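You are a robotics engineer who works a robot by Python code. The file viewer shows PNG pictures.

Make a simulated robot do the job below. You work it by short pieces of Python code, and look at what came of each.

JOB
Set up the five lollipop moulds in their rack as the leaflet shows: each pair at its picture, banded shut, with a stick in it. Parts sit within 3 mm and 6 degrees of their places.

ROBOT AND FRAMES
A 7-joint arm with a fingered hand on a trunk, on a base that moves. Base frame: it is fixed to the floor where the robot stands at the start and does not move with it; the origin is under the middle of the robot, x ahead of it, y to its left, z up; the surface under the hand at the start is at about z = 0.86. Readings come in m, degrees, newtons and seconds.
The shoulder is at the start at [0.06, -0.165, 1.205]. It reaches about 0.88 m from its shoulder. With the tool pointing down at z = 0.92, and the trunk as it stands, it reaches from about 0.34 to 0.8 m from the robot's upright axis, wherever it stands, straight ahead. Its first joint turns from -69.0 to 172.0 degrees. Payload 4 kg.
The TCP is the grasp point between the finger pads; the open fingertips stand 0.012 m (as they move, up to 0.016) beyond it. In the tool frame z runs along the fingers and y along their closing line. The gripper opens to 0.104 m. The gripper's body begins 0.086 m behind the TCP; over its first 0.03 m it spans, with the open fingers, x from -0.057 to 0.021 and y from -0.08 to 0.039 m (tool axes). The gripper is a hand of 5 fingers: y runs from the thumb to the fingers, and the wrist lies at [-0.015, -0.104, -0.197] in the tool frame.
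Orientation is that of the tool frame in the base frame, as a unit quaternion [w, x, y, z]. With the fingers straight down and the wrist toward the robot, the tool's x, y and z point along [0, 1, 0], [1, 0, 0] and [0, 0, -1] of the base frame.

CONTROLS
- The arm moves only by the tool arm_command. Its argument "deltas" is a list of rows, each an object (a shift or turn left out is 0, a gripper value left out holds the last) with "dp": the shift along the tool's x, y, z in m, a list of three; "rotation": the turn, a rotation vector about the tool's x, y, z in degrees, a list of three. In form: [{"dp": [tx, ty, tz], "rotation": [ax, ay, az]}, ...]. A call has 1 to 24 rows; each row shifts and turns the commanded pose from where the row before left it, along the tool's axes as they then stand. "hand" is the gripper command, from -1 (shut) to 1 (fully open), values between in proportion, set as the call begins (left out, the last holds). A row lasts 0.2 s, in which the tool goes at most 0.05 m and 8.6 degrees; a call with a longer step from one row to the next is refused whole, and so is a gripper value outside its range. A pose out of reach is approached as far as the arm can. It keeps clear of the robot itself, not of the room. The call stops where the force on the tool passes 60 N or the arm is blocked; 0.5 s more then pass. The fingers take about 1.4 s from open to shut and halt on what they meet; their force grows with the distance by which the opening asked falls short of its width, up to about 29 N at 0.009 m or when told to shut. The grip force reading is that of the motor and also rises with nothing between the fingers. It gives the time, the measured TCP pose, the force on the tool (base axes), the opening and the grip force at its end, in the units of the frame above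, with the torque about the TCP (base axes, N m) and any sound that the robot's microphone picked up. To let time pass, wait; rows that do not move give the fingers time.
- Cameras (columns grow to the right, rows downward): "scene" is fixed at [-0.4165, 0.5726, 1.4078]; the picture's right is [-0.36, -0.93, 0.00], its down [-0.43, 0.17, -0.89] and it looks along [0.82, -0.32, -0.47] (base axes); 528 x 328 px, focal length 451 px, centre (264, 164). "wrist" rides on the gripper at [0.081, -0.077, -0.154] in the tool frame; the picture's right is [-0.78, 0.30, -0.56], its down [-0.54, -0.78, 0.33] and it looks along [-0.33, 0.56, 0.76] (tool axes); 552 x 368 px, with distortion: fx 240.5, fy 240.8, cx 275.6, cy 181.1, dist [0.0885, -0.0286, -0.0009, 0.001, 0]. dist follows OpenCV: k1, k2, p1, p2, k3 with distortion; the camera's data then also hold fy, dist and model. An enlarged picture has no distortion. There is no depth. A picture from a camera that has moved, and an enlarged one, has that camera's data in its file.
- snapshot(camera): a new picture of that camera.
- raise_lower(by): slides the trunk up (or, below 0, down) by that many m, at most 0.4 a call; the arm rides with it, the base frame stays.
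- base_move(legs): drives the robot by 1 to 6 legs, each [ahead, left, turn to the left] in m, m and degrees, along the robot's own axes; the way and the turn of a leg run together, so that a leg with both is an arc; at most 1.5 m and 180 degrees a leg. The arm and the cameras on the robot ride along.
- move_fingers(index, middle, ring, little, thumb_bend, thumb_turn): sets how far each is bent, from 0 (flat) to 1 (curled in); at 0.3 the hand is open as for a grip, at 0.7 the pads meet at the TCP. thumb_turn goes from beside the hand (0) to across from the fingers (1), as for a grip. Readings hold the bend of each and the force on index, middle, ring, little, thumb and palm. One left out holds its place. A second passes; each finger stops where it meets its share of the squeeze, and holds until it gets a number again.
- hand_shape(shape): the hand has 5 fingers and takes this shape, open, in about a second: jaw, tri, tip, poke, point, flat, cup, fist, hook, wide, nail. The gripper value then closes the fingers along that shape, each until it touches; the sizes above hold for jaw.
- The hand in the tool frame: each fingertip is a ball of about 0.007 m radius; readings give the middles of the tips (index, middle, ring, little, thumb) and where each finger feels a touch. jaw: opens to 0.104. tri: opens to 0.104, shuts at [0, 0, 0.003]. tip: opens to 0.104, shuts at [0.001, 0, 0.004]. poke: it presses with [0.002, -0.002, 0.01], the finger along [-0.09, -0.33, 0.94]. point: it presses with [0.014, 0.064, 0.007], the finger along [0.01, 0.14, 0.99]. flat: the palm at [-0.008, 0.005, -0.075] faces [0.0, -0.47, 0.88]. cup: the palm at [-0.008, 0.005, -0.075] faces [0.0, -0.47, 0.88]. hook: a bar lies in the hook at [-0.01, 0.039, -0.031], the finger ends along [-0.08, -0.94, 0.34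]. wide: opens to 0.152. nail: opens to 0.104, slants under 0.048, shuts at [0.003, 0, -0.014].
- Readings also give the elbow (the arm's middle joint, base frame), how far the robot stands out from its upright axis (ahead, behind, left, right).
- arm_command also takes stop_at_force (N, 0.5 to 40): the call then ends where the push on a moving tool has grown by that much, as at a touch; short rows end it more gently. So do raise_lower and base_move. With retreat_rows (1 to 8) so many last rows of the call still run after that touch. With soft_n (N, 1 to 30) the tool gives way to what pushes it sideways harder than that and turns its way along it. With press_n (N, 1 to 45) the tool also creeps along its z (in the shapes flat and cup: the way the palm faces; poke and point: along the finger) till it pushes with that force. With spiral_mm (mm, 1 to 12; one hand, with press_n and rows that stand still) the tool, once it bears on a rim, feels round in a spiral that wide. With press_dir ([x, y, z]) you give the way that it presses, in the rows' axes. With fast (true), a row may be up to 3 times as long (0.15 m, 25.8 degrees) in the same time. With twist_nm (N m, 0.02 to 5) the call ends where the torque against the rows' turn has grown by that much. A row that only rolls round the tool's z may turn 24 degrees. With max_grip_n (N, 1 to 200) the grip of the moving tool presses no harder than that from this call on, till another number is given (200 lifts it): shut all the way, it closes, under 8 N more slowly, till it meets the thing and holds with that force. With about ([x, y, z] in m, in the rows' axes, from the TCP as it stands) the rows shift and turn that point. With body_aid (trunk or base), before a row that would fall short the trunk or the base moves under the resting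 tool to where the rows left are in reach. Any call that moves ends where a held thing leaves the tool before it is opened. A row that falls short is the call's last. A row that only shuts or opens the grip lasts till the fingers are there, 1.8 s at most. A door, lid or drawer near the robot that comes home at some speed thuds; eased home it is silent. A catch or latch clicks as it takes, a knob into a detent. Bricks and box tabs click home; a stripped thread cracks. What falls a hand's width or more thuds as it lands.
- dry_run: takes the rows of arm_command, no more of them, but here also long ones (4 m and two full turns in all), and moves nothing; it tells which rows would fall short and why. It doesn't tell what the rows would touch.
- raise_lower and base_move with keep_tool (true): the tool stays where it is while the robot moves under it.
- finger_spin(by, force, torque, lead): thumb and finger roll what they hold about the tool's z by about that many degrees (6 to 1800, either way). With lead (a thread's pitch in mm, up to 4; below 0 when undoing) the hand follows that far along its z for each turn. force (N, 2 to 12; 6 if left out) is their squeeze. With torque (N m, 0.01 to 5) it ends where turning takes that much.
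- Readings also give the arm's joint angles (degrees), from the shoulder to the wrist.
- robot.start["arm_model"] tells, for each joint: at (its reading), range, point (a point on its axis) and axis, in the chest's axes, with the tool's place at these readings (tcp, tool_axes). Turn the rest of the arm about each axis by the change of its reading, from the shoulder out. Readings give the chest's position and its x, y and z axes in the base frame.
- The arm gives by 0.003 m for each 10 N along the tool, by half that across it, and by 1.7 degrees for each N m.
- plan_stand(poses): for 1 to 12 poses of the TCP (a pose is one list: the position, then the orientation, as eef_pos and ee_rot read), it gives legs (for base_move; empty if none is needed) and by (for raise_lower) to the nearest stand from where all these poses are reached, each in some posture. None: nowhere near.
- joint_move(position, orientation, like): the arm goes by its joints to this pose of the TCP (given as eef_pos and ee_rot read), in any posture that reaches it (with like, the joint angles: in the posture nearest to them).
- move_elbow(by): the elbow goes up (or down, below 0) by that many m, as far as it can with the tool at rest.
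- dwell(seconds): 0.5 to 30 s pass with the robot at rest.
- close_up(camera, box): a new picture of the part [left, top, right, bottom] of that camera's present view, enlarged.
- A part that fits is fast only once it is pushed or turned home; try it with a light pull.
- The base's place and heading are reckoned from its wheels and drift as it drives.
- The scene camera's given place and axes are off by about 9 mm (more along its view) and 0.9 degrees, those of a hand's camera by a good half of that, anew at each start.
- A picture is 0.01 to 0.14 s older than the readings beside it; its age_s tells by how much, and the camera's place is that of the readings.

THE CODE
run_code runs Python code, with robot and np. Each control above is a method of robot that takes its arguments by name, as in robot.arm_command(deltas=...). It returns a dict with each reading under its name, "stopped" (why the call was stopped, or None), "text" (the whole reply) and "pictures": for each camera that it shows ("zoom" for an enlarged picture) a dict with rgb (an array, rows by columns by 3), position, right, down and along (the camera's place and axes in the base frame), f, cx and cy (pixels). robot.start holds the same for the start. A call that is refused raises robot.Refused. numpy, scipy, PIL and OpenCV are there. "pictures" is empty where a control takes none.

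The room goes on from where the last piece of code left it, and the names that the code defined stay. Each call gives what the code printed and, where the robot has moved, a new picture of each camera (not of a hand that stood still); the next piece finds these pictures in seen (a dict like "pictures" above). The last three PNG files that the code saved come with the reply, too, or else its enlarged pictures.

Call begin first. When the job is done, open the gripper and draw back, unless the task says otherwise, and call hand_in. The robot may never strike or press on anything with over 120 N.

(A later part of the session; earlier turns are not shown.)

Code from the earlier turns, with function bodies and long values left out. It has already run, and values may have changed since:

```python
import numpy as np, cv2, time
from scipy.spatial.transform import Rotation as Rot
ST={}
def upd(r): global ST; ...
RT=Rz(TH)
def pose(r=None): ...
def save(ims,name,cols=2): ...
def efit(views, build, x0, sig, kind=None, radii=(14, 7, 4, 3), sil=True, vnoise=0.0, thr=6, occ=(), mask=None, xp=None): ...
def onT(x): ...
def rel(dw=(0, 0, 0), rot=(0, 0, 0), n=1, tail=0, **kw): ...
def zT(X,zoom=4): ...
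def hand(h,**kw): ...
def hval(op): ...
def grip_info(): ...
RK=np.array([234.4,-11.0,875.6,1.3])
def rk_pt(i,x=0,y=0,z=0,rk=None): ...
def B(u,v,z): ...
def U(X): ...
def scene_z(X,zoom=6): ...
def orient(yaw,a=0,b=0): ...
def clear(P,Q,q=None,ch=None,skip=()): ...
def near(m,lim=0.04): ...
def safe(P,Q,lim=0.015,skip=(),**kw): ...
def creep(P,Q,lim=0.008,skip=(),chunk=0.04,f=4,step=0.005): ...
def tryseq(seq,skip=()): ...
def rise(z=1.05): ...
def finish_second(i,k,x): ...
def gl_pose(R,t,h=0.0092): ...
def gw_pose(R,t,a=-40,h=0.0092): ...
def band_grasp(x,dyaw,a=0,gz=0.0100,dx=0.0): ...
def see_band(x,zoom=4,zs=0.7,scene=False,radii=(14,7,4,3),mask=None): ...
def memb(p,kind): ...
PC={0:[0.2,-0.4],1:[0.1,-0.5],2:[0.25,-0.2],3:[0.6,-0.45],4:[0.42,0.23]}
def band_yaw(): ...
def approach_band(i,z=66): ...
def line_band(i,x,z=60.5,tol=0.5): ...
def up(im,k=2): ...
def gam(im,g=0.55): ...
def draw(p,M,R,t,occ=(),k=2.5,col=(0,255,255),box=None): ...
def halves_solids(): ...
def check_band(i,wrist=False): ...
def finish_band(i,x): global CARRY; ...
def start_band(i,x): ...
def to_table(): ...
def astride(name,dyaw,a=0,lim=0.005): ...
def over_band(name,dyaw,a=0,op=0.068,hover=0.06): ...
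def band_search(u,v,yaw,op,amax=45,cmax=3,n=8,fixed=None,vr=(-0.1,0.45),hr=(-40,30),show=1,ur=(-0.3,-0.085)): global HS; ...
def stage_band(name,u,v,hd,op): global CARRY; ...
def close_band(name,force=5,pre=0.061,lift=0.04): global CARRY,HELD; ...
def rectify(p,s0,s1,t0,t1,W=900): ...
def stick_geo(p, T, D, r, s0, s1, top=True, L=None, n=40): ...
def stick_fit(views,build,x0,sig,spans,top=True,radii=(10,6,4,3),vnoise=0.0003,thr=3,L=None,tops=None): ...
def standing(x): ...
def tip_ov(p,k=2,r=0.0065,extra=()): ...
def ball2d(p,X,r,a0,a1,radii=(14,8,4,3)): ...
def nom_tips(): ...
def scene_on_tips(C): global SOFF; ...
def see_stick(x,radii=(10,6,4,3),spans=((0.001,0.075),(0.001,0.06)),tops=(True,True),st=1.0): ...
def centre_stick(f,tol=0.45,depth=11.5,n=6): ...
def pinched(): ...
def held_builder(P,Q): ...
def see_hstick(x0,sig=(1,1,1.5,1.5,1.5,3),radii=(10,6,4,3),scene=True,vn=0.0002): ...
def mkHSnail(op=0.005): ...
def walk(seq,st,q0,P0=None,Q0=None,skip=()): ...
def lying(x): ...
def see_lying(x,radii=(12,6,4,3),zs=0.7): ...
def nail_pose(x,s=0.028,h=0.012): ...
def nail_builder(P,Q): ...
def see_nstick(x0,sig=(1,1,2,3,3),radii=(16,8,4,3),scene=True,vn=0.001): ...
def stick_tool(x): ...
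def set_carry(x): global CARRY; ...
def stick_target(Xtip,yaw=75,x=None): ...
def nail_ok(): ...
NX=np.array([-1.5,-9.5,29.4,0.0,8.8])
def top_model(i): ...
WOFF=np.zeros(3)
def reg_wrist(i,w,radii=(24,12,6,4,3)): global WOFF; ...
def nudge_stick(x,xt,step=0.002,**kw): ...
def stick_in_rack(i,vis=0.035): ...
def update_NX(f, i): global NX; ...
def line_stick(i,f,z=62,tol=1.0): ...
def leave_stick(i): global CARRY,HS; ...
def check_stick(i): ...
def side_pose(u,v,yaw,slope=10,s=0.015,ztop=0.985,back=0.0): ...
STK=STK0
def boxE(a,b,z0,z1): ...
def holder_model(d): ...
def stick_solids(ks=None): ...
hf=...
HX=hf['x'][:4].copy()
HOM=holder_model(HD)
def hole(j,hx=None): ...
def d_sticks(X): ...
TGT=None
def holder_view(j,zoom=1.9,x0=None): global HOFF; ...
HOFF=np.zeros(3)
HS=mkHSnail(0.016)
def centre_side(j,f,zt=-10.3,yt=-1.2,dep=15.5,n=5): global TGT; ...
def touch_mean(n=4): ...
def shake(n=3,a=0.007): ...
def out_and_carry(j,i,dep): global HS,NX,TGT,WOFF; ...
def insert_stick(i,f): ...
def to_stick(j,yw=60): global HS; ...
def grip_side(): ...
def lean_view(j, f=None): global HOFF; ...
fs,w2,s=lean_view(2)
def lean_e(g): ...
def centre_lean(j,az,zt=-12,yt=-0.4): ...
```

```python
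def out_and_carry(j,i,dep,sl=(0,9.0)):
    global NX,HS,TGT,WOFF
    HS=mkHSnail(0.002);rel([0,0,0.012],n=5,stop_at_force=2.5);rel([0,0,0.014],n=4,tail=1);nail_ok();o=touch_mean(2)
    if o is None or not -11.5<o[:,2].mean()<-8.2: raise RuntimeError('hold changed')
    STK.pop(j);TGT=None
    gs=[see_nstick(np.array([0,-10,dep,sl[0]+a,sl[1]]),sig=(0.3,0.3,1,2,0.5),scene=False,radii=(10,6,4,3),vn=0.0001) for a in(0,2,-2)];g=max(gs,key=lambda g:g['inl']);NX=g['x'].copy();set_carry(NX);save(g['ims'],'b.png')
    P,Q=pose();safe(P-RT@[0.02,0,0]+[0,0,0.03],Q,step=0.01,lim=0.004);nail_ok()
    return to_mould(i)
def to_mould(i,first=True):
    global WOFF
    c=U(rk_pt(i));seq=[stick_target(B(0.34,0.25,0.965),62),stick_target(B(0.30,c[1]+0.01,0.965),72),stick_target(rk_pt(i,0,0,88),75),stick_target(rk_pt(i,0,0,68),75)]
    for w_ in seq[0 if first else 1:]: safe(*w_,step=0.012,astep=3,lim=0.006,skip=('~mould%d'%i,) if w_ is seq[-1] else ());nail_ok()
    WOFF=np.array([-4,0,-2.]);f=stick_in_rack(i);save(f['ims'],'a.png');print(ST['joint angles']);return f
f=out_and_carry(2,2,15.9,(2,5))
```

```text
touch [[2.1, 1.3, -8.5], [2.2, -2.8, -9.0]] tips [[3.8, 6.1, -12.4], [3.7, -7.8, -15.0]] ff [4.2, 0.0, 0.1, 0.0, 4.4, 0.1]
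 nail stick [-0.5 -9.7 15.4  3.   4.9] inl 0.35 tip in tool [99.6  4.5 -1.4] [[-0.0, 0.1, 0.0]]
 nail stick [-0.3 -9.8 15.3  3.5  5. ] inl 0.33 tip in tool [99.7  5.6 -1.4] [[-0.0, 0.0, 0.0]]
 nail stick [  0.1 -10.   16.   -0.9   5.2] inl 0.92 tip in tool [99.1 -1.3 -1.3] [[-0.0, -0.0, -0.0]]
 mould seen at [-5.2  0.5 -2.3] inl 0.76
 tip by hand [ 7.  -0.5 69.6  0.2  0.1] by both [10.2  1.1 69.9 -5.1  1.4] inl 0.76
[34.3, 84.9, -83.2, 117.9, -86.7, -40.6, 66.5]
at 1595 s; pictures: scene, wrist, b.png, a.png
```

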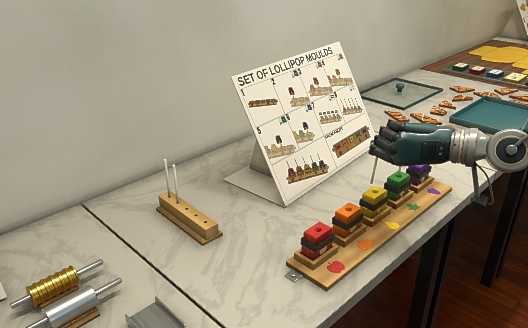

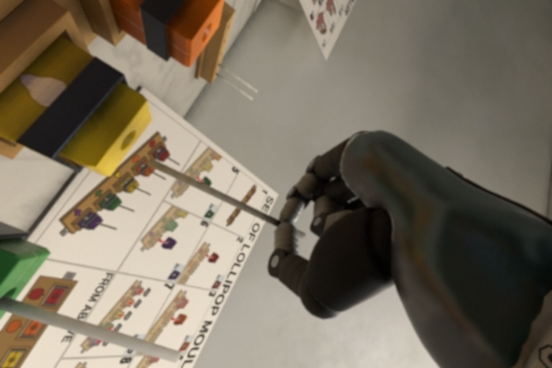

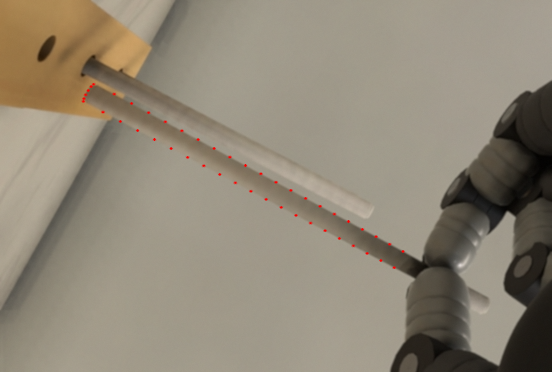

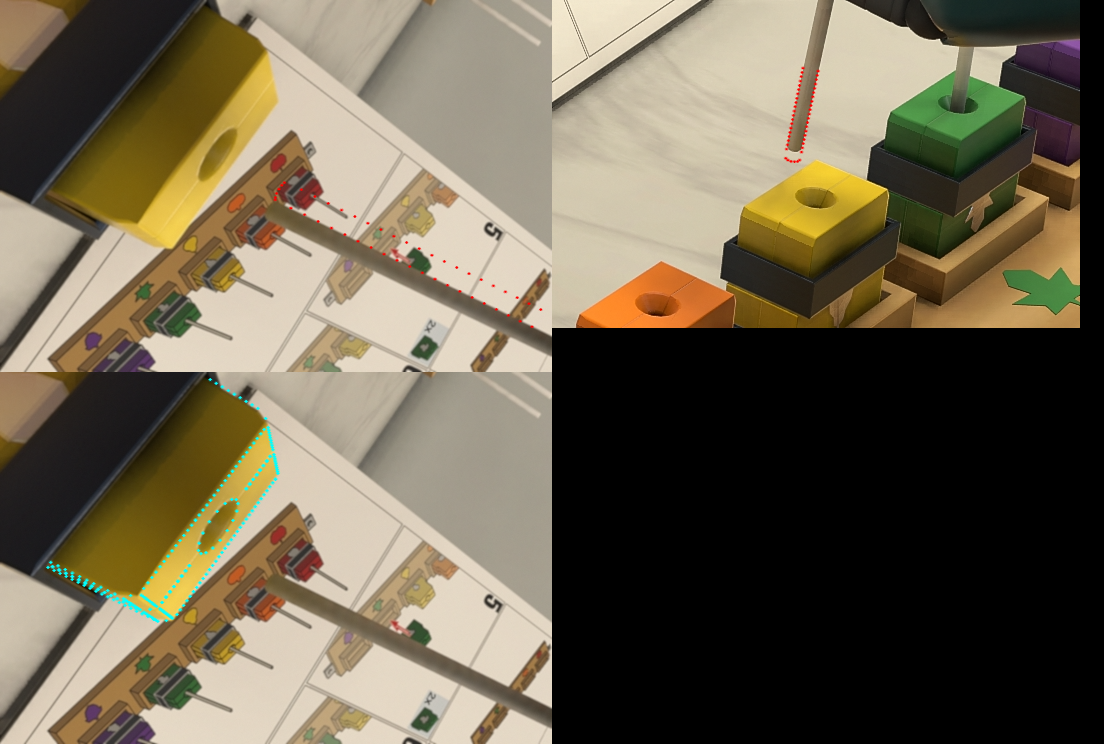

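```python
def stick_in_rack(i,vis=0.035):
    P,Q=pose();T,D,L=stick_tool(NX);tip=P+Q@(T+L*D);R0=onT(RK)[0];c=rk_pt(i)
    w,k=reg_wrist(i,zT(rk_pt(i,0,0,66),2.6));s=scene_z(rk_pt(i,0,0,70),6);Dw=R0.T@Q@D
    x0=np.r_[R0.T@(tip-c)*1000-k['x'],-np.degrees(Dw[:2])]+[-4,-1,0,0,0]
    def b(x):
        d=R0@np.array([-np.radians(x[3]),-np.radians(x[4]),-1.0]);d/=np.linalg.norm(d);X=c+R0@x[:3]/1000;return X-d*L,d,0.00245,L
    sp=[(0.045,L-0.002),(L-vis,L-0.002)];fs=[];arm=(L*1000-NX[2])*np.pi/180
    for lx,ly in sorted([(a,b_) for a in(0,-2.5,2.5,-5,5) for b_ in(0,1.5,-1.5,3,-3)],key=lambda t:np.hypot(*t)):
        fs.append(stick_fit([w,s],b,x0+[-lx*arm,-ly*arm,0,lx,ly],[2.5,2.5,1.5,1,1],sp,radii=(8,5,3),vnoise=0.0002,tops=[False,False]))
        if fs[-1]['inl']>0.88: break
    f=max(fs,key=lambda f:f['inl'])
    print(' tip by hand',x0.round(1),'by both',f['x'].round(1),'inl %.2f'%f['inl'],len(fs));f['ims']+=k['ims'];f['raw']=[w['rgb'],s['rgb']];f['x0']=x0;return f
def line_stick(i,f,z=62,tol=1.0):
    for it in range(5):
        if f['inl']<0.83: save(f['ims'],'a.png');raise RuntimeError('poor fit')
        update_NX(f,i);nudge_stick(f['x'],[PC[i][0],PC[i][1],z,0,0],stop_at_force=2);nail_ok();f=stick_in_rack(i);x=f['x']
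        if f['inl']>=0.83 and np.abs(x[:2]-PC[i]).max()<tol and np.abs(x[3:]).max()<1.2: break
    save(f['ims'],'a.png');return f
grip_info();print(ST.get('touch'));f=stick_in_rack(2);save(f['ims'],'a.png')
```

```text
open 0.0001 grip 5.1 ff [4.5, 0.0, 0.0, 0.0, 5.1, 0.1] tips [[4.5, 5.8, -13.9], [-7.7, -3.5, -56.4], [2.3, -8.2, -14.4]] F [1.0, -0.2, -0.9]
[[0.0033, 0.0013, -0.0103], None, None, None, [0.0021, -0.0028, -0.0077]]
 mould seen at [-5.1  0.6 -2.3] inl 0.77
 tip by hand [ 2.9 -1.5 69.6  0.2  0.1] by both [12.8 -3.6 70.2 -5.7  1.4] inl 0.97 16
at 1595 s; pictures: a.png
```

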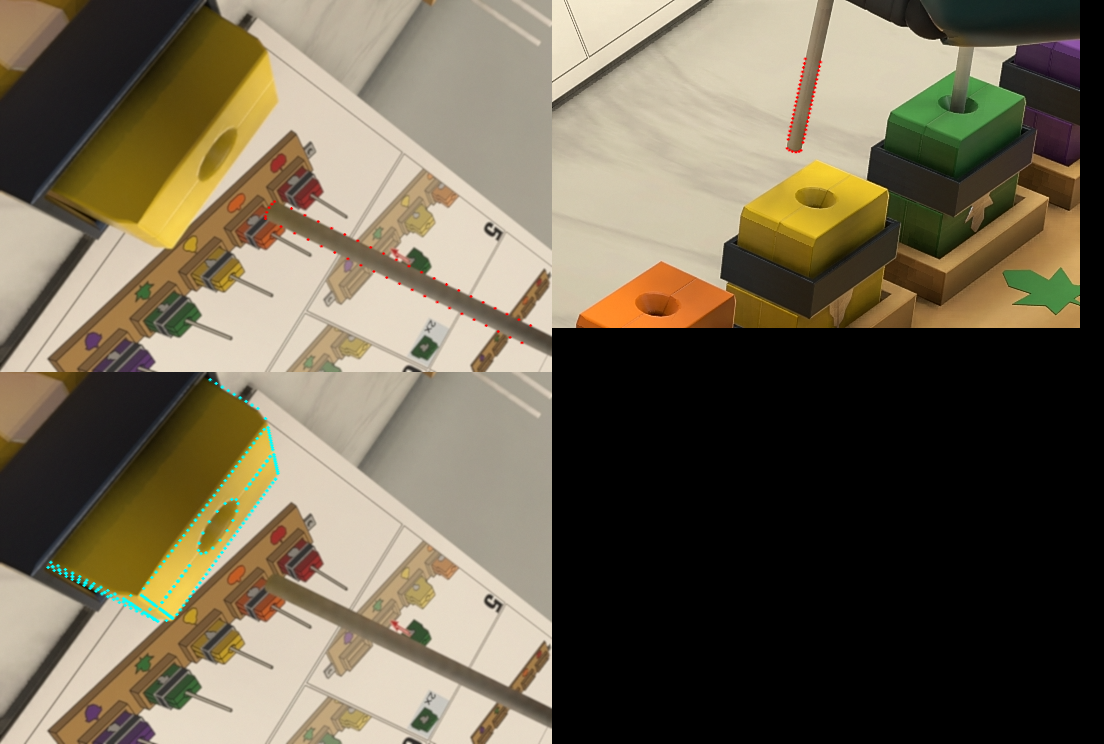

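```python
f=line_stick(2,f);print(NX);g=insert_stick(2,f)
```

```text
mould seen at [-7.6 -0.2 -1.5] inl 0.79
 tip by hand [ 1.6 -0.2 61.8 -0.  -0.2] by both [-0.2 -0.5 62.7 -0.1 -0.2] inl 0.95 1
[  0.1382 -10.0197  16.0268  -0.4652  11.2838]
 tip z 40.2
STOPPED stopped in row 14: the force on the tool changed by as much as was asked; the commanded pose now lies on the row's line, as far along as the tool got
 tip z 26.1 [-0.   -0.31  0.12]
 mould seen at [-3.6 -0.1 -3. ] inl 0.67
 stick 2 [  0.5   0.1 140.3   0.1   0. ] inl 0.95
at 1609 s; pictures: scene, wrist, a.png
```

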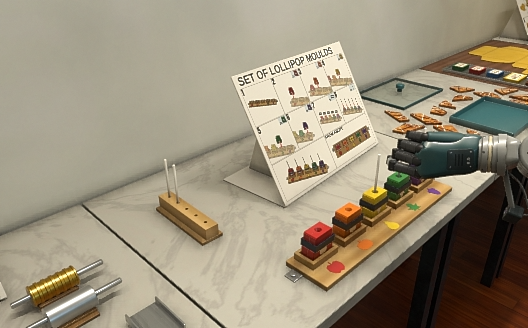

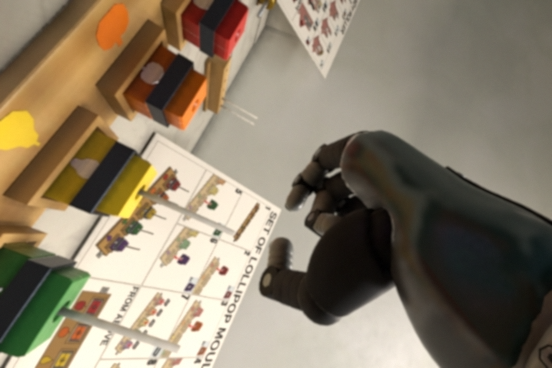

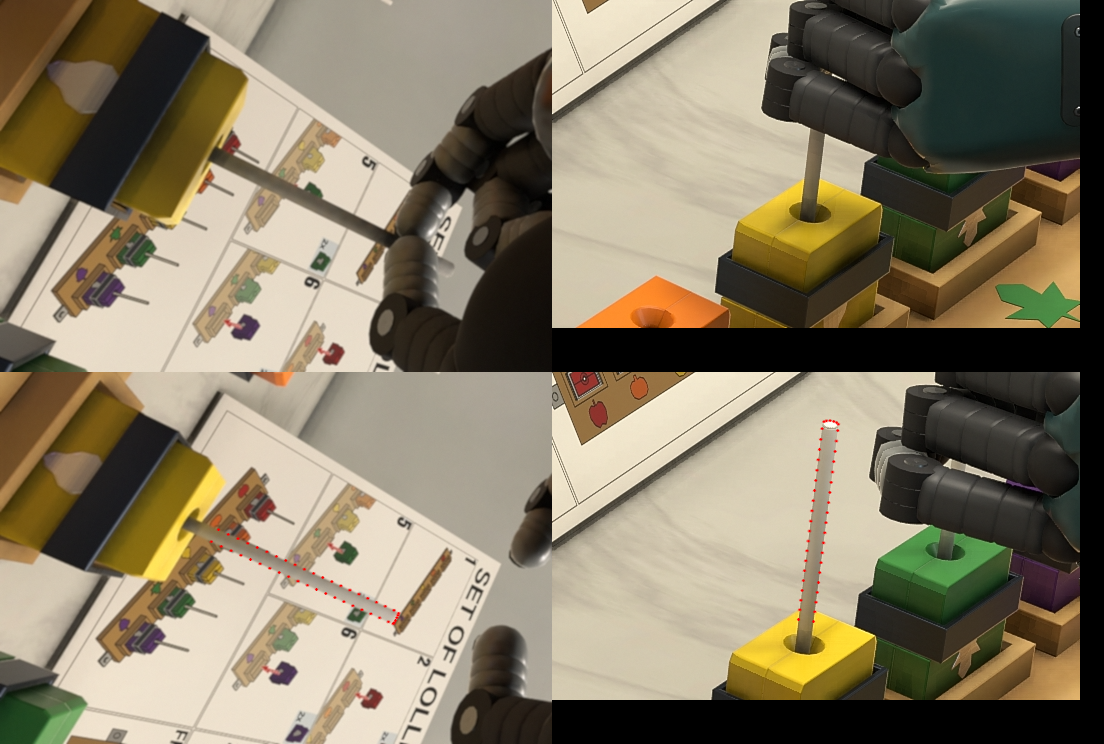

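```python
P,Q=pose();safe(np.r_[P[:2],1.11],Q,lim=0.008,step=0.025);print(ST['elbow'])
upd(robot.move_elbow(by=0.05));print(ST['elbow'],ST['joint angles'])
def to_stick(j,yw=60,zt=-12.4):
    global HS
    P,Q=pose();safe(np.r_[P[:2],1.11],Q,lim=0.008,step=0.025)
    hand(hval(0.016));HS=mkHSnail(0.016)
    Pb,Qb=side_pose(*STK[j][:2],yw,back=0.025);Pb=Pb+RT@HOFF/1000
    seq=[(B(0.3,0.12,1.13),orient(68,-80)),(Pb+[0,0,0.13]-RT@[0.03,0,0],Qb),(Pb+[0,0,0.05],Qb),(Pb,Qb)];tryseq(seq)
    for w_ in seq[:3]: safe(*w_,astep=5,step=0.03)
    creep(Pb,Qb,lim=0.008,step=0.01,chunk=0.06,f=3)
    f=holder_view(j);save([f['ims'][0],scene_z(B(0.36,0.24,0.95),2.2)['rgb']],'a.png')
    if f['inl']<0.55: raise RuntimeError('poor fit')
    f=centre_side(j,f,zt=zt,yt=-0.5);P,Q=pose();save([f['ims'][0],scene_z(B(0.36,0.24,0.95),2.2)['rgb'],gam(zT(P+Q@[0.015,0,-0.012],4)['rgb'],0.7)],'a.png');print(ST['elbow'],near(clear(P,Q,ST['joint angles']),0.05));return f
f=to_stick(3)
```

```text
[-0.0935, -0.2637, 1.3599]
[-0.0443, -0.2322, 1.4089] [-14.9, 107.5, -38.3, 136.3, -74.4, -49.1, 67.1]
[0.3  0.12 1.13] True [ 19.  57. -41. 132. -13. -44. -16.] {}
[0.481 0.279 1.099] True [ 42.  13. -51.  86. -24. -47. -21.] {}
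[0.511 0.279 1.019] True [ 40.   8. -50.  68. -39. -34.  -9.] {}
[0.511 0.279 0.969] True [ 38.   5. -48.  59. -53. -29.   2.] {'sticks': 0.023, 'table': 0.027}
 crept to [0.5101 0.2779 0.9687] q [37.3, 5.6, -48.6, 60.8, -52.5, -30.1, 2.3] {'sticks': 0.024, 'table': 0.027}
 holder off [-2.3  2.2 -2.5  0.   0.   0.2] sd [0.2 0.1 0.1] inl 0.88 | stick y,z in tool, depth [-0.4 14.7 19.1] slopes [0.1 9.9]
 holder off [-1.5  1.4 -3.6 -0.2  0.1  0.1] sd [0.2 0.  0. ] inl 0.95 | stick y,z in tool, depth [ -0.2 -12.5  15.5] slopes [0.  9.9]
[0.0077, 0.1285, 1.076] {'sticks': 0.021, 'table': 0.025}
at 1624 s; pictures: scene, wrist, a.png
```

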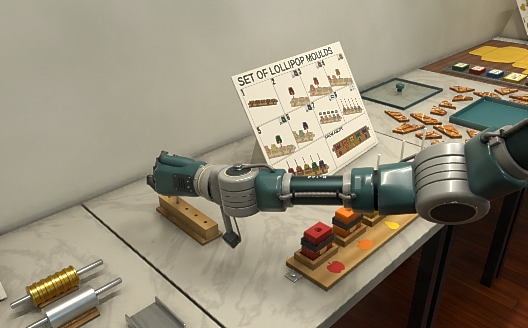

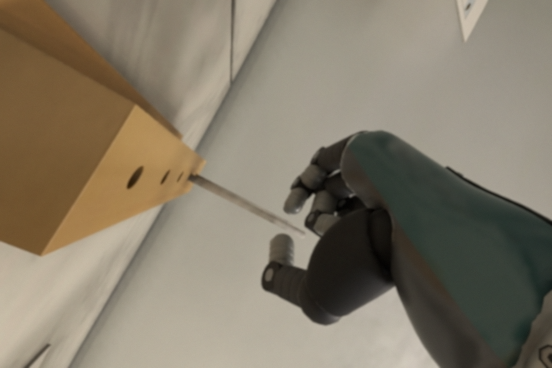

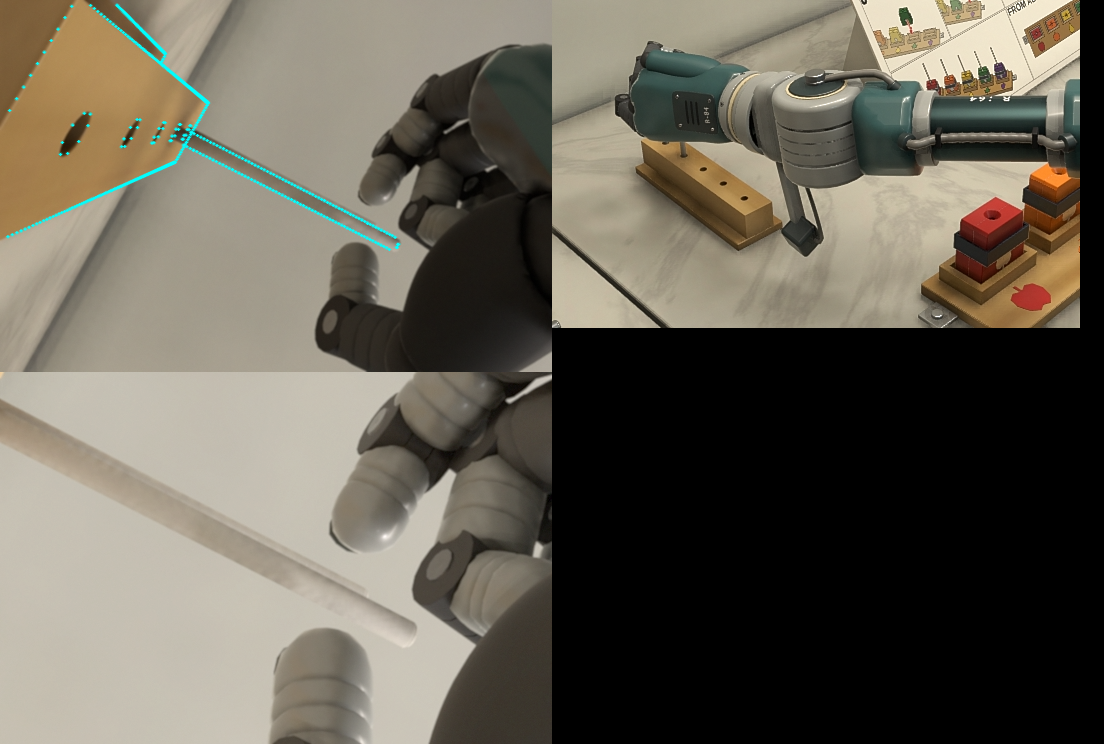

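```python
o=grip_side()
```

```text
touch [[3.5, 3.3, -15.3], [3.2, -2.2, -15.3]] tips [[3.9, 7.7, -14.5], [2.9, -8.6, -15.2]] ff [4.3, 0.0, 0.0, 0.1, 4.2, 0.0]
Traceback (most recent call last):
  File "code252", line 1, in <module>
    o=grip_side()
  File "code244", line 5, in grip_side
    if o is None or not -14<o[:,2].mean()<-8.5: raise RuntimeError('not on the safe side')
                                                ^^^^^^^^^^^^^^^^^^^^^^^^^^^^^^^^^^^^^^^^^^
RuntimeError: not on the safe side
at 1631 s; pictures: scene, wrist, a.png
```

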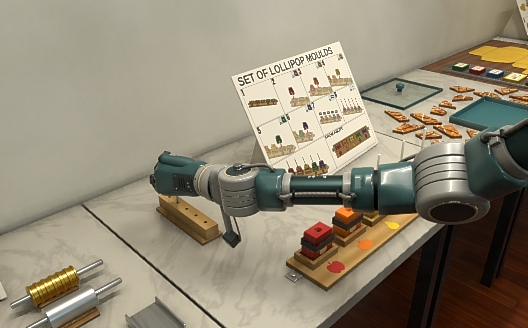

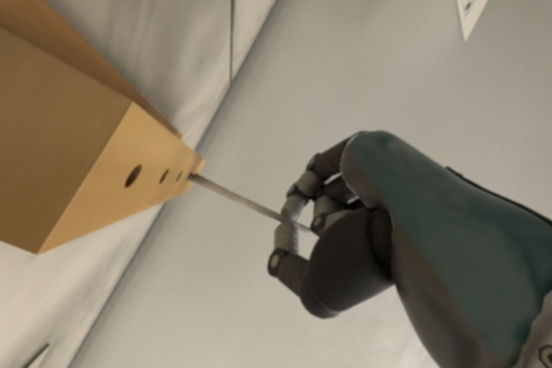

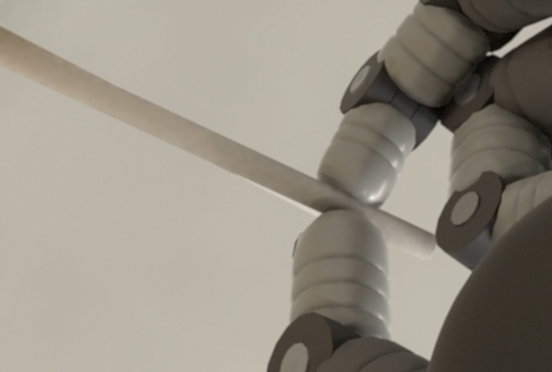

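```python
def grip_side(steps=(0.008,0.004,0.0005)):
    ims=[]
    for op in steps: hand(hval(op),max_grip_n=5);upd(robot.dwell(seconds=0.5))
    hand(-1,max_grip_n=5);o=touch_mean(3);P,Q=pose();ims.append(gam(zT(P+Q@[0.015,0,-0.012],4)['rgb'],0.7));save(ims,'a.png')
    if o is None or not -14<o[:,2].mean()<-8.7: raise RuntimeError('not on the safe side')
    rel([0,0,0.011],n=4,tail=1,stop_at_force=2.5)
    for F_ in(7,10,10):
        hand(-1,max_grip_n=F_);o=touch_mean(4)
        if o is None or o[:,2].min()>-10.8: break
    hand(-1,max_grip_n=5);o=touch_mean(3);P,Q=pose();ims.append(gam(zT(P+Q@[0.015,0,-0.012],4)['rgb'],0.7));save(ims,'a.png');return o
hand(hval(0.0042));upd(robot.dwell(seconds=0.5));P,Q=pose();rel(-Q[:,2]*0.003,n=3,tail=2);f=holder_view(3);save([f['ims'][0],gam(zT(P+Q@[0.015,0,-0.012],4)['rgb'],0.7)],'b.png')
o=grip_side((0.0008,))
```

```text
holder off [-2.5  2.4 -2.9 -0.7  0.   0.2] sd [0.2 0.1 0. ] inl 0.78 | stick y,z in tool, depth [  1.3 -10.   15.7] slopes [-0.5 10.2]
 touch [[4.0, 2.8, -14.6], [1.9, -2.0, -15.0]] tips [[3.5, 8.4, -13.5], [1.6, -8.5, -15.6]] ff [3.6, 0.1, 0.0, 0.0, 3.3, 0.0]
Traceback (most recent call last):
  File "code253", line 12, in <module>
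    o=grip_side((0.0008,))
  File "code253", line 5, in grip_side
    if o is None or not -14<o[:,2].mean()<-8.7: raise RuntimeError('not on the safe side')
                                                ^^^^^^^^^^^^^^^^^^^^^^^^^^^^^^^^^^^^^^^^^^
RuntimeError: not on the safe side
at 1637 s; pictures: scene, wrist, b.png, a.png
```

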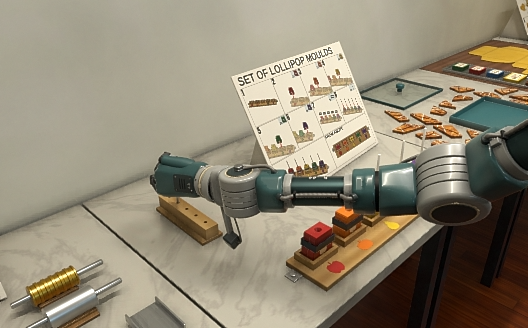

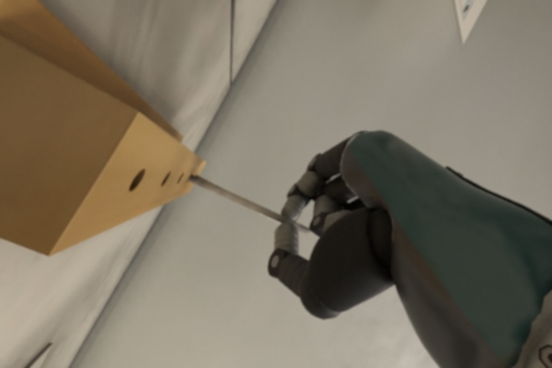

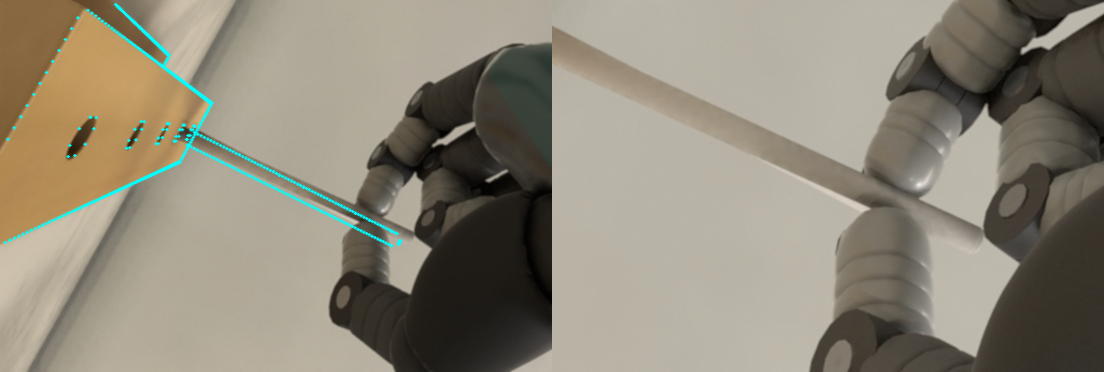

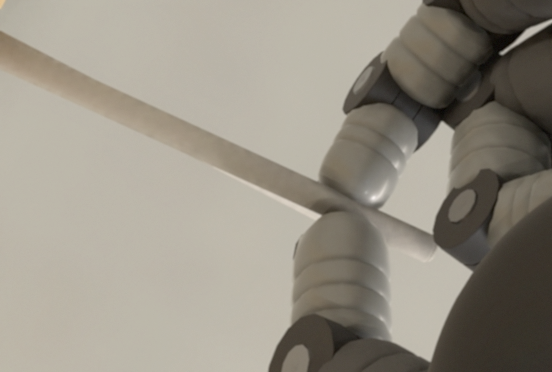

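```python
hand(hval(0.0075));upd(robot.dwell(seconds=0.5));hand(hval(0.012));upd(robot.dwell(seconds=1.0));f=holder_view(3);P,Q=pose();save([up(f['ims'][0]),gam(zT(P+Q@[0.015,0,-0.012],4)['rgb'],0.7)],'b.png',1)
```

```text
holder off [-2.7  2.2 -2.9 -0.4  0.1  0.1] sd [0.2 0.1 0. ] inl 0.78 | stick y,z in tool, depth [  0.9 -10.   16. ] slopes [-0.3 10. ]
at 1641 s; pictures: scene, wrist, b.png
```

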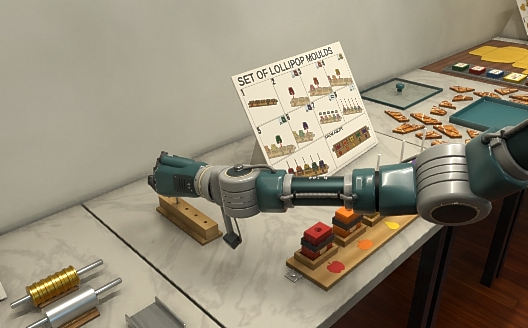

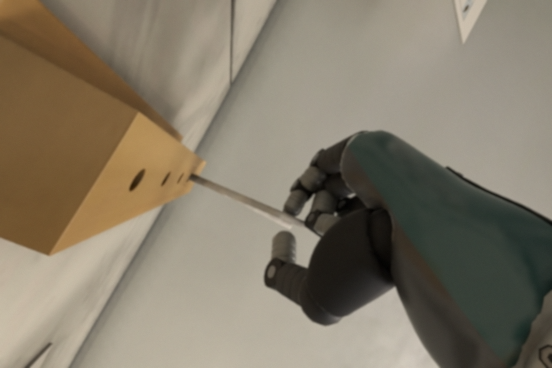

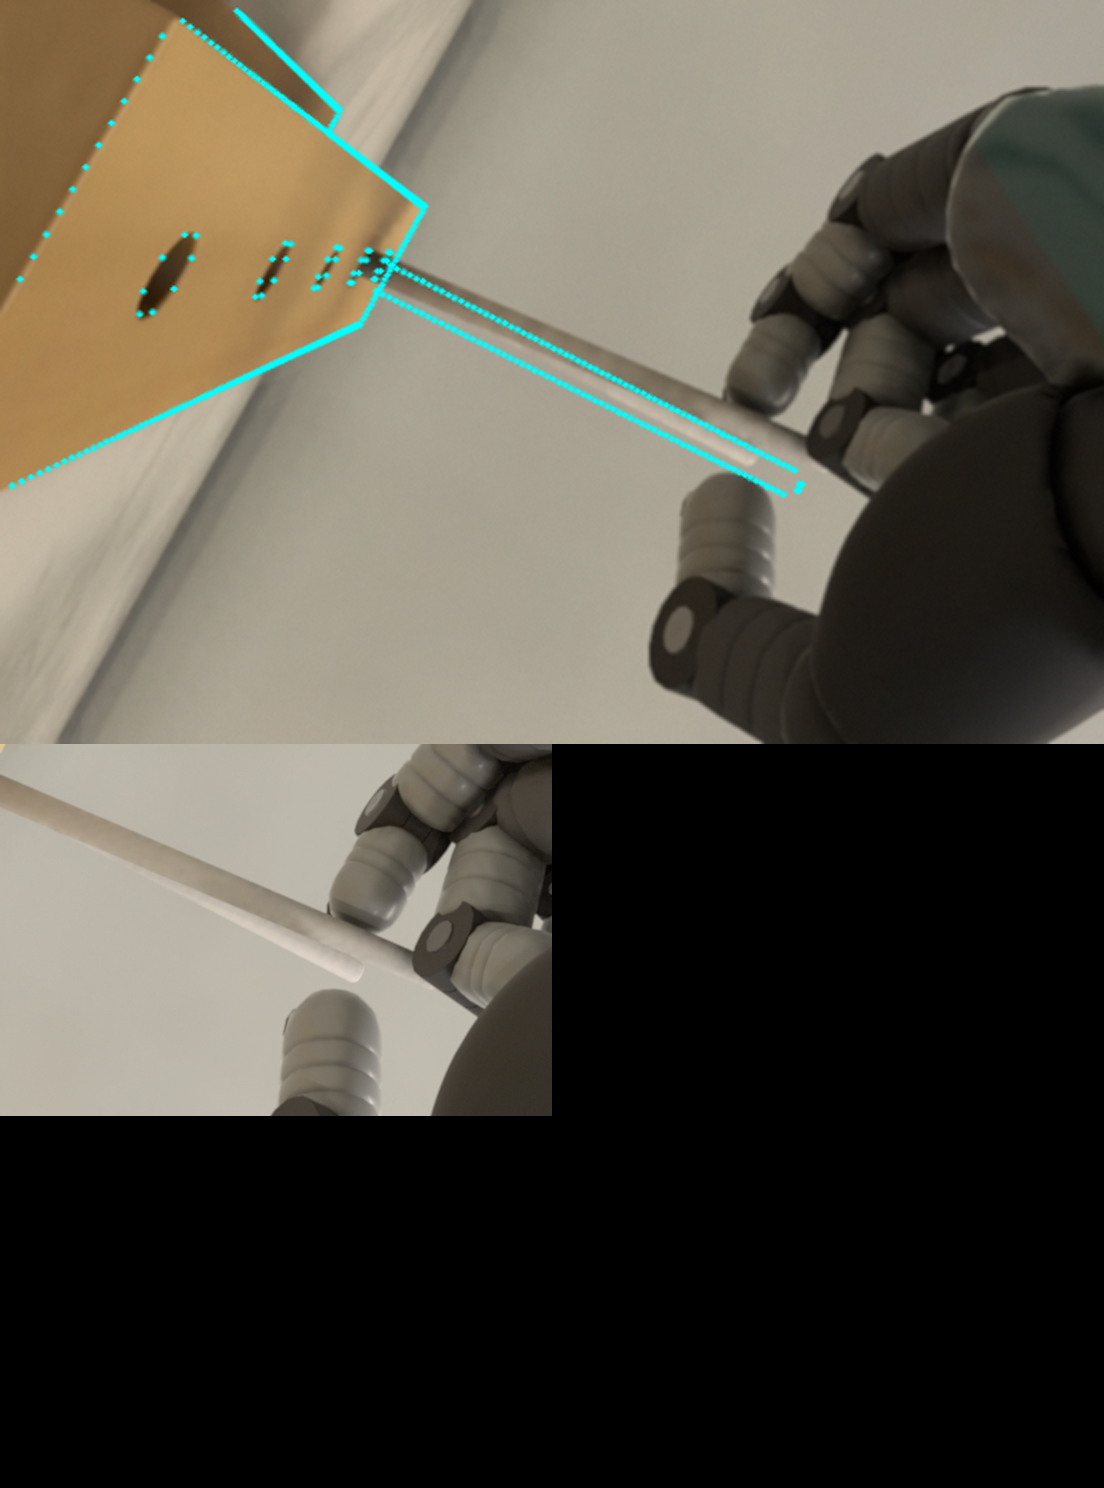

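```python
hand(hval(0.017));P,Q=pose();rel(-Q[:,2]*0.008+Q[:,1]*0.002,n=4,tail=2);upd(robot.dwell(seconds=0.5))
fs,w2,s=lean_view(3);save([gam(w2['rgb'],0.7)]+[g['ims'][0] for g in fs[:3]],'a.png');[lean_e(g) for g in fs[:3]]
```

```text
[(128, 0.79), (121, 0.74), (68, 0.73), (55, 0.67), (50, 0.66), (140, 0.36), (-21, 0.26), (-20, 0.26)]
 leaning stick y,z,depth [ 1.5 -9.4 14.2] slopes [-2.1 14.9]
 leaning stick y,z,depth [ 2.  -8.2 14.5] slopes [-2.5 14.2]
 leaning stick y,z,depth [ 4.7 -2.6 15.5] slopes [-4.4 10.5]
at 1643 s; pictures: scene, wrist, a.png
```

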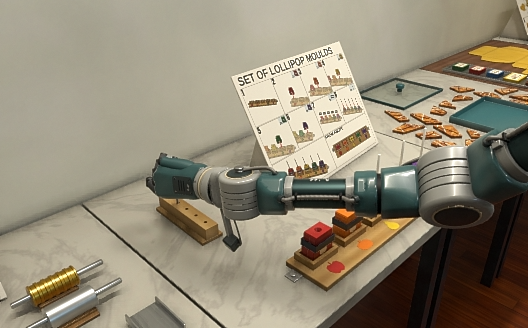

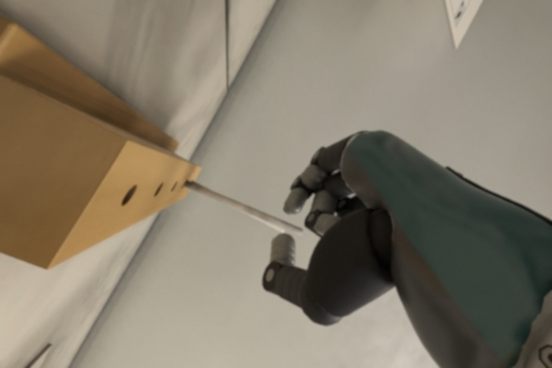

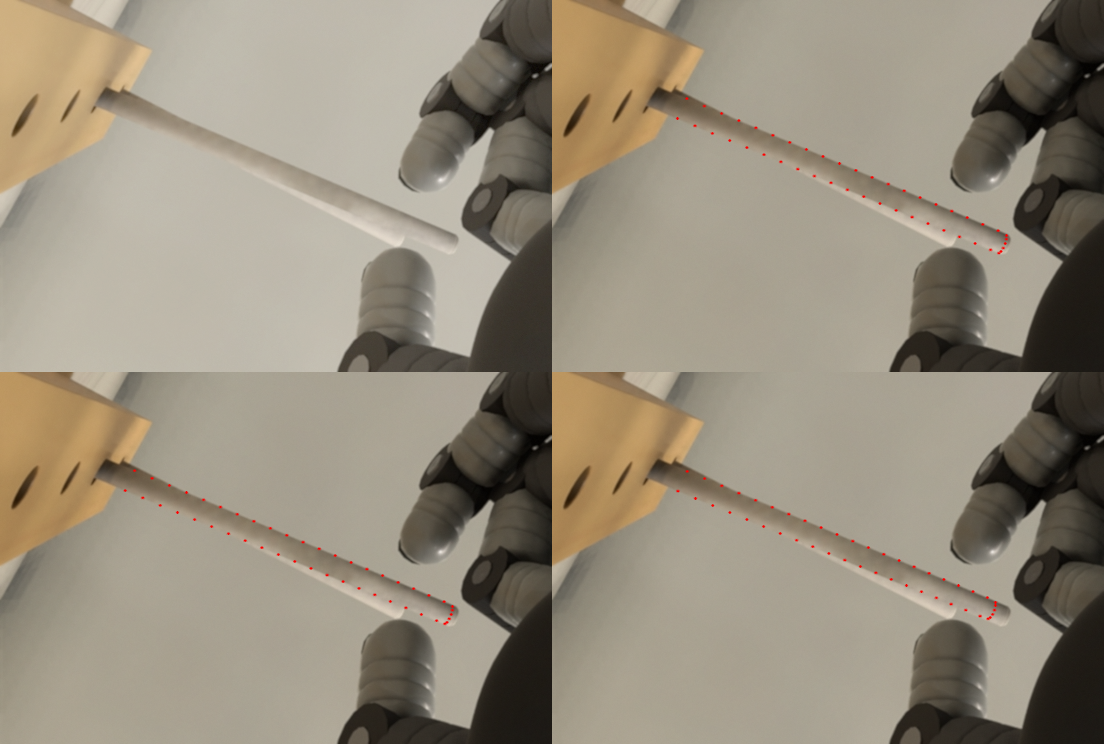

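```python
e=centre_lean(3,130,zt=-10.0,yt=-0.2);o=grip_side()
```

```text
[(128, 0.82), (123, 0.72), (49, 0.65), (50, 0.64), (57, 0.63), (140, 0.42), (-181, 0.26), (-20, 0.24)]
 leaning stick y,z,depth [ 1.4 -9.5 14.2] slopes [-2.1 15. ]
[(125, 0.77), (128, 0.76), (48, 0.66), (57, 0.66), (50, 0.63), (126, 0.62), (-19, 0.28), (23, 0.25)]
 leaning stick y,z,depth [-0.  -9.4 14.1] slopes [-2.3 14.6]
 no touch
Traceback (most recent call last):
  File "code256", line 1, in <module>
    e=centre_lean(3,130,zt=-10.0,yt=-0.2);o=grip_side()
                                            ~~~~~~~~~^^
  File "code253", line 5, in grip_side
    if o is None or not -14<o[:,2].mean()<-8.7: raise RuntimeError('not on the safe side')
                                                ^^^^^^^^^^^^^^^^^^^^^^^^^^^^^^^^^^^^^^^^^^
RuntimeError: not on the safe side
at 1650 s; pictures: scene, wrist, b.png, a.png
```

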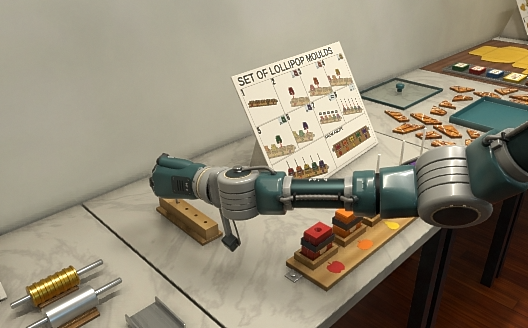

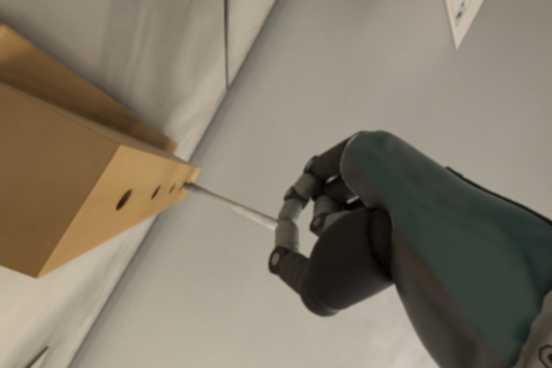

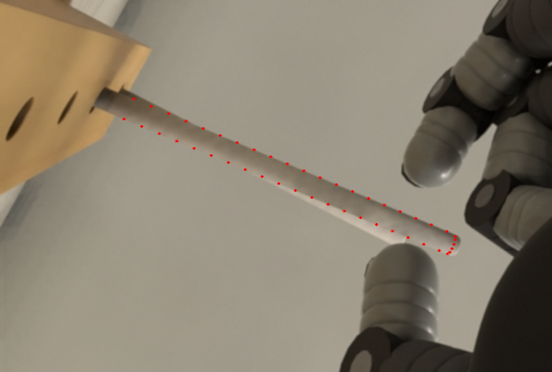

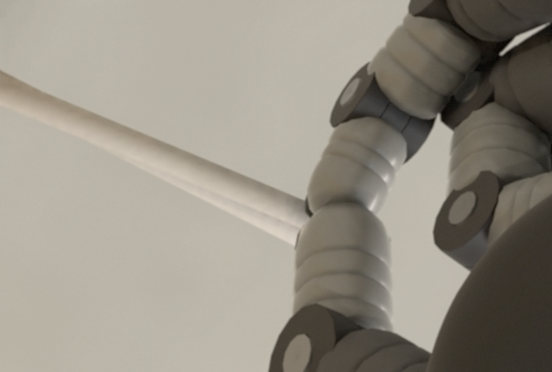

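```python
hand(hval(0.017));upd(robot.dwell(seconds=1.0))
fs,w2,s=lean_view(3);save([gam(w2['rgb'],0.7)]+[g['ims'][0] for g in fs[:3]],'a.png');[lean_e(g) for g in fs[:3]]
```

```text
[(90, 0.9), (87, 0.89), (76, 0.88), (85, 0.87), (56, 0.82), (23, 0.36), (-20, 0.33), (139, 0.33)]
 leaning stick y,z,depth [ 2.4 -5.4 14.8] slopes [-4.  12.2]
 leaning stick y,z,depth [ 2.6 -5.  14.9] slopes [-4.1 11.9]
 leaning stick y,z,depth [ 3.1 -3.9 15.1] slopes [-4.4 11.1]
at 1652 s; pictures: scene, wrist, a.png
```

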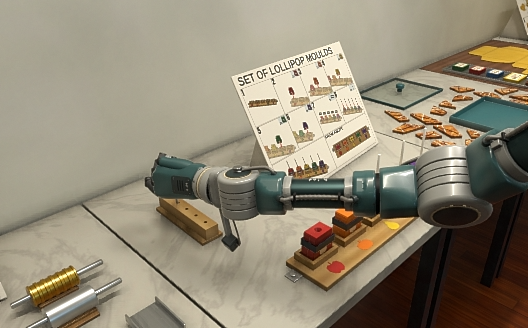

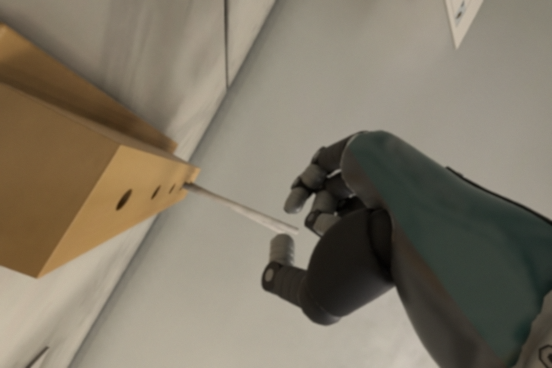

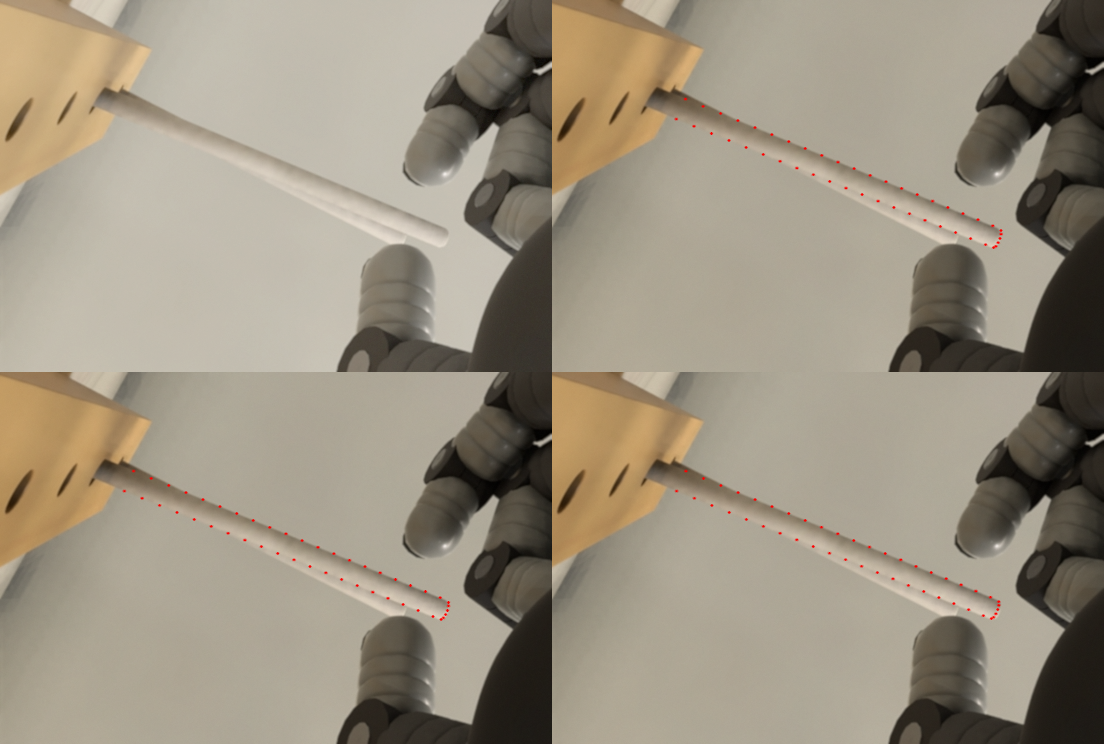

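```python
e=centre_lean(3,88,zt=-12.8,yt=-0.2)
P,Q=pose();save([gam(zT(P+Q@[0.015,0,-0.012],4)['rgb'],0.7),scene_z(hole(3)+[0,0,0.05],6)['rgb']],'a.png')
```

```text
[(89, 0.91), (86, 0.9), (86, 0.9), (74, 0.87), (56, 0.83), (139, 0.32), (23, 0.29), (-170, 0.28)]
 leaning stick y,z,depth [ 2.5 -5.3 14.8] slopes [-4.  12.1]
[(36, 0.89), (35, 0.87), (136, 0.8), (137, 0.79), (58, 0.26), (-150, 0.24), (-38, 0.24), (-17, 0.23)]
 leaning stick y,z,depth [  2.9 -11.   15.5] slopes [-6.1 10.2]
[(82, 0.93), (83, 0.93), (84, 0.92), (55, 0.87), (114, 0.82), (138, 0.33), (-174, 0.3), (-18, 0.29)]
 leaning stick y,z,depth [ -2.6 -13.8  15.7] slopes [-4.2 11.6]
[(32, 0.91), (32, 0.91), (139, 0.8), (139, 0.79), (157, 0.39), (65, 0.29), (1, 0.27), (75, 0.27)]
 leaning stick y,z,depth [  2.2 -13.   14.4] slopes [-6.2 10.7]
[(85, 0.9), (85, 0.88), (75, 0.86), (52, 0.8), (114, 0.79), (133, 0.36), (-18, 0.29), (-174, 0.26)]
 leaning stick y,z,depth [ -2.7 -13.4  15.6] slopes [-4.1 11.8]
at 1656 s; pictures: scene, wrist, b.png, a.png
```

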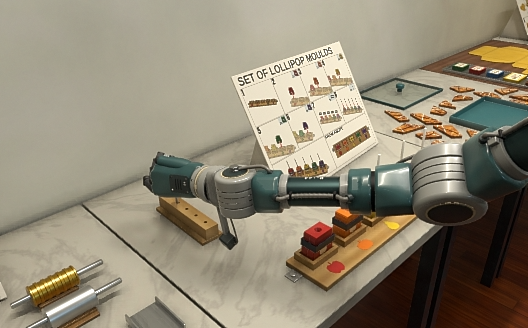

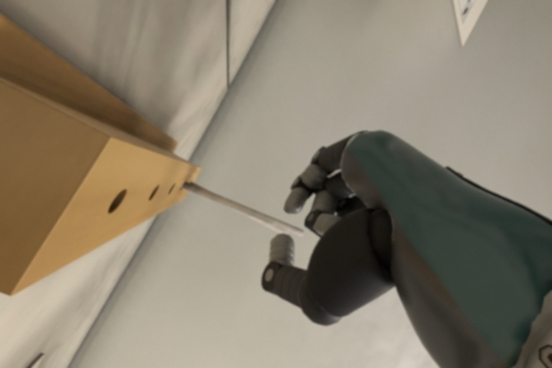

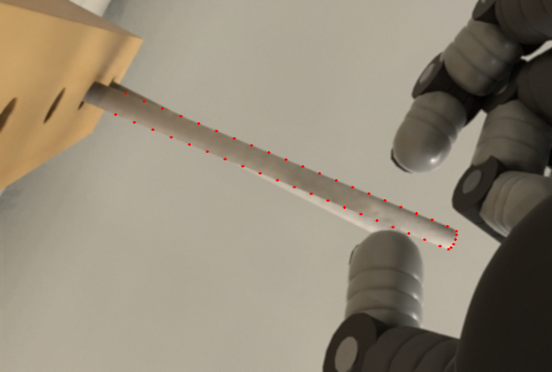

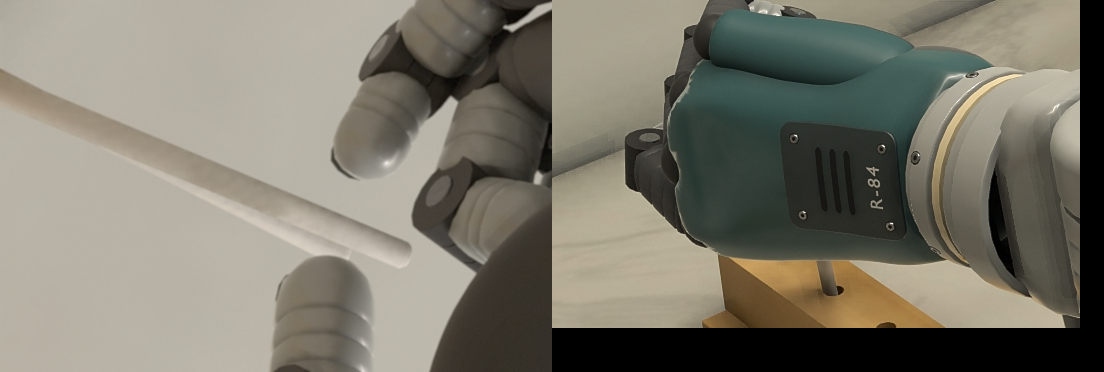

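```python
fs,w2,s=lean_view(3)
for g in fs[:4]: print(g['x'].round(1),round(g['inl'],2)); lean_e(g)
g=max([g for g in fs if 65<g['x'][0]<115],key=lambda g:g['inl']);e,Dt=lean_e(g);save(g['ims'],'b.png')
```

```text
[(35, 0.91), (34, 0.89), (138, 0.82), (138, 0.8), (155, 0.43), (-38, 0.3), (2, 0.28), (67, 0.28)]
[34.6  4.9 -0.1 -0.1] 0.91
 leaning stick y,z,depth [ 1.2 -8.4 15.4] slopes [-5.6  8.1]
[34.1  4.9 -0.1 -0.1] 0.89
 leaning stick y,z,depth [ 1.2 -8.3 15.4] slopes [-5.7  8. ]
[138.3   5.    0.   -0.1] 0.82
 leaning stick y,z,depth [ -3.5 -19.1  13.5] slopes [-2.4 15.1]
[138.1   5.    0.   -0.1] 0.8
 leaning stick y,z,depth [ -3.5 -19.1  13.5] slopes [-2.4 15.1]
 leaning stick y,z,depth [  2.7 -12.4  14.6] slopes [-6.6 10.8]
at 1656 s; pictures: b.png
```

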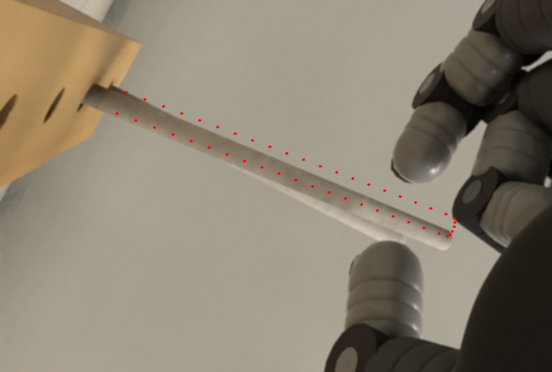

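```python
P0,Q0=pose()
rel([0,0,0.07],n=7,stop_at_force=2.5)
def lean2(j,span_s=(0.002,0.06)):
    global HOFF
    t=STK[j];w=zT(B(t[0]-0.01,t[1],0.92),1.7);R,c=onT(HX);G=B(*t)+[0,0,-0.04]
    def b(x):
        dR=Rot.from_rotvec(RT@np.radians(x[3:6])).as_matrix();return HOM,dR@R,G+dR@(c-G)+RT@x[:3]/1000
    h=efit([w],b,np.r_[HOFF,0,0,0],[3,3,3,0.3,0.3,0.3],None,radii=(10,6,4,3,2),sil=False,thr=3,xp=np.r_[HOFF,0,0,0]);print('holder',h['x'].round(2),round(h['inl'],2))
    H0=h['R']@(R.T@(hole(j)-c))+h['t'];Rw=h['R'];w2=zT(H0+[0,0,0.045],3)
    s=scene_z(hole(j)+[0,0,0.04],6);s['position']=s['position']+hf['dv'][1]+(H0-hole(j))
    return h,H0,Rw,w2,s
h,H0,Rw,w2,s=lean2(3)
save([h['ims'][0],w2['rgb'],s['rgb']],'a.png')
```

```text
holder [-3.4   3.98 -1.68 -0.59  0.35  0.15] 0.86
at 1659 s; pictures: scene, wrist, a.png
```

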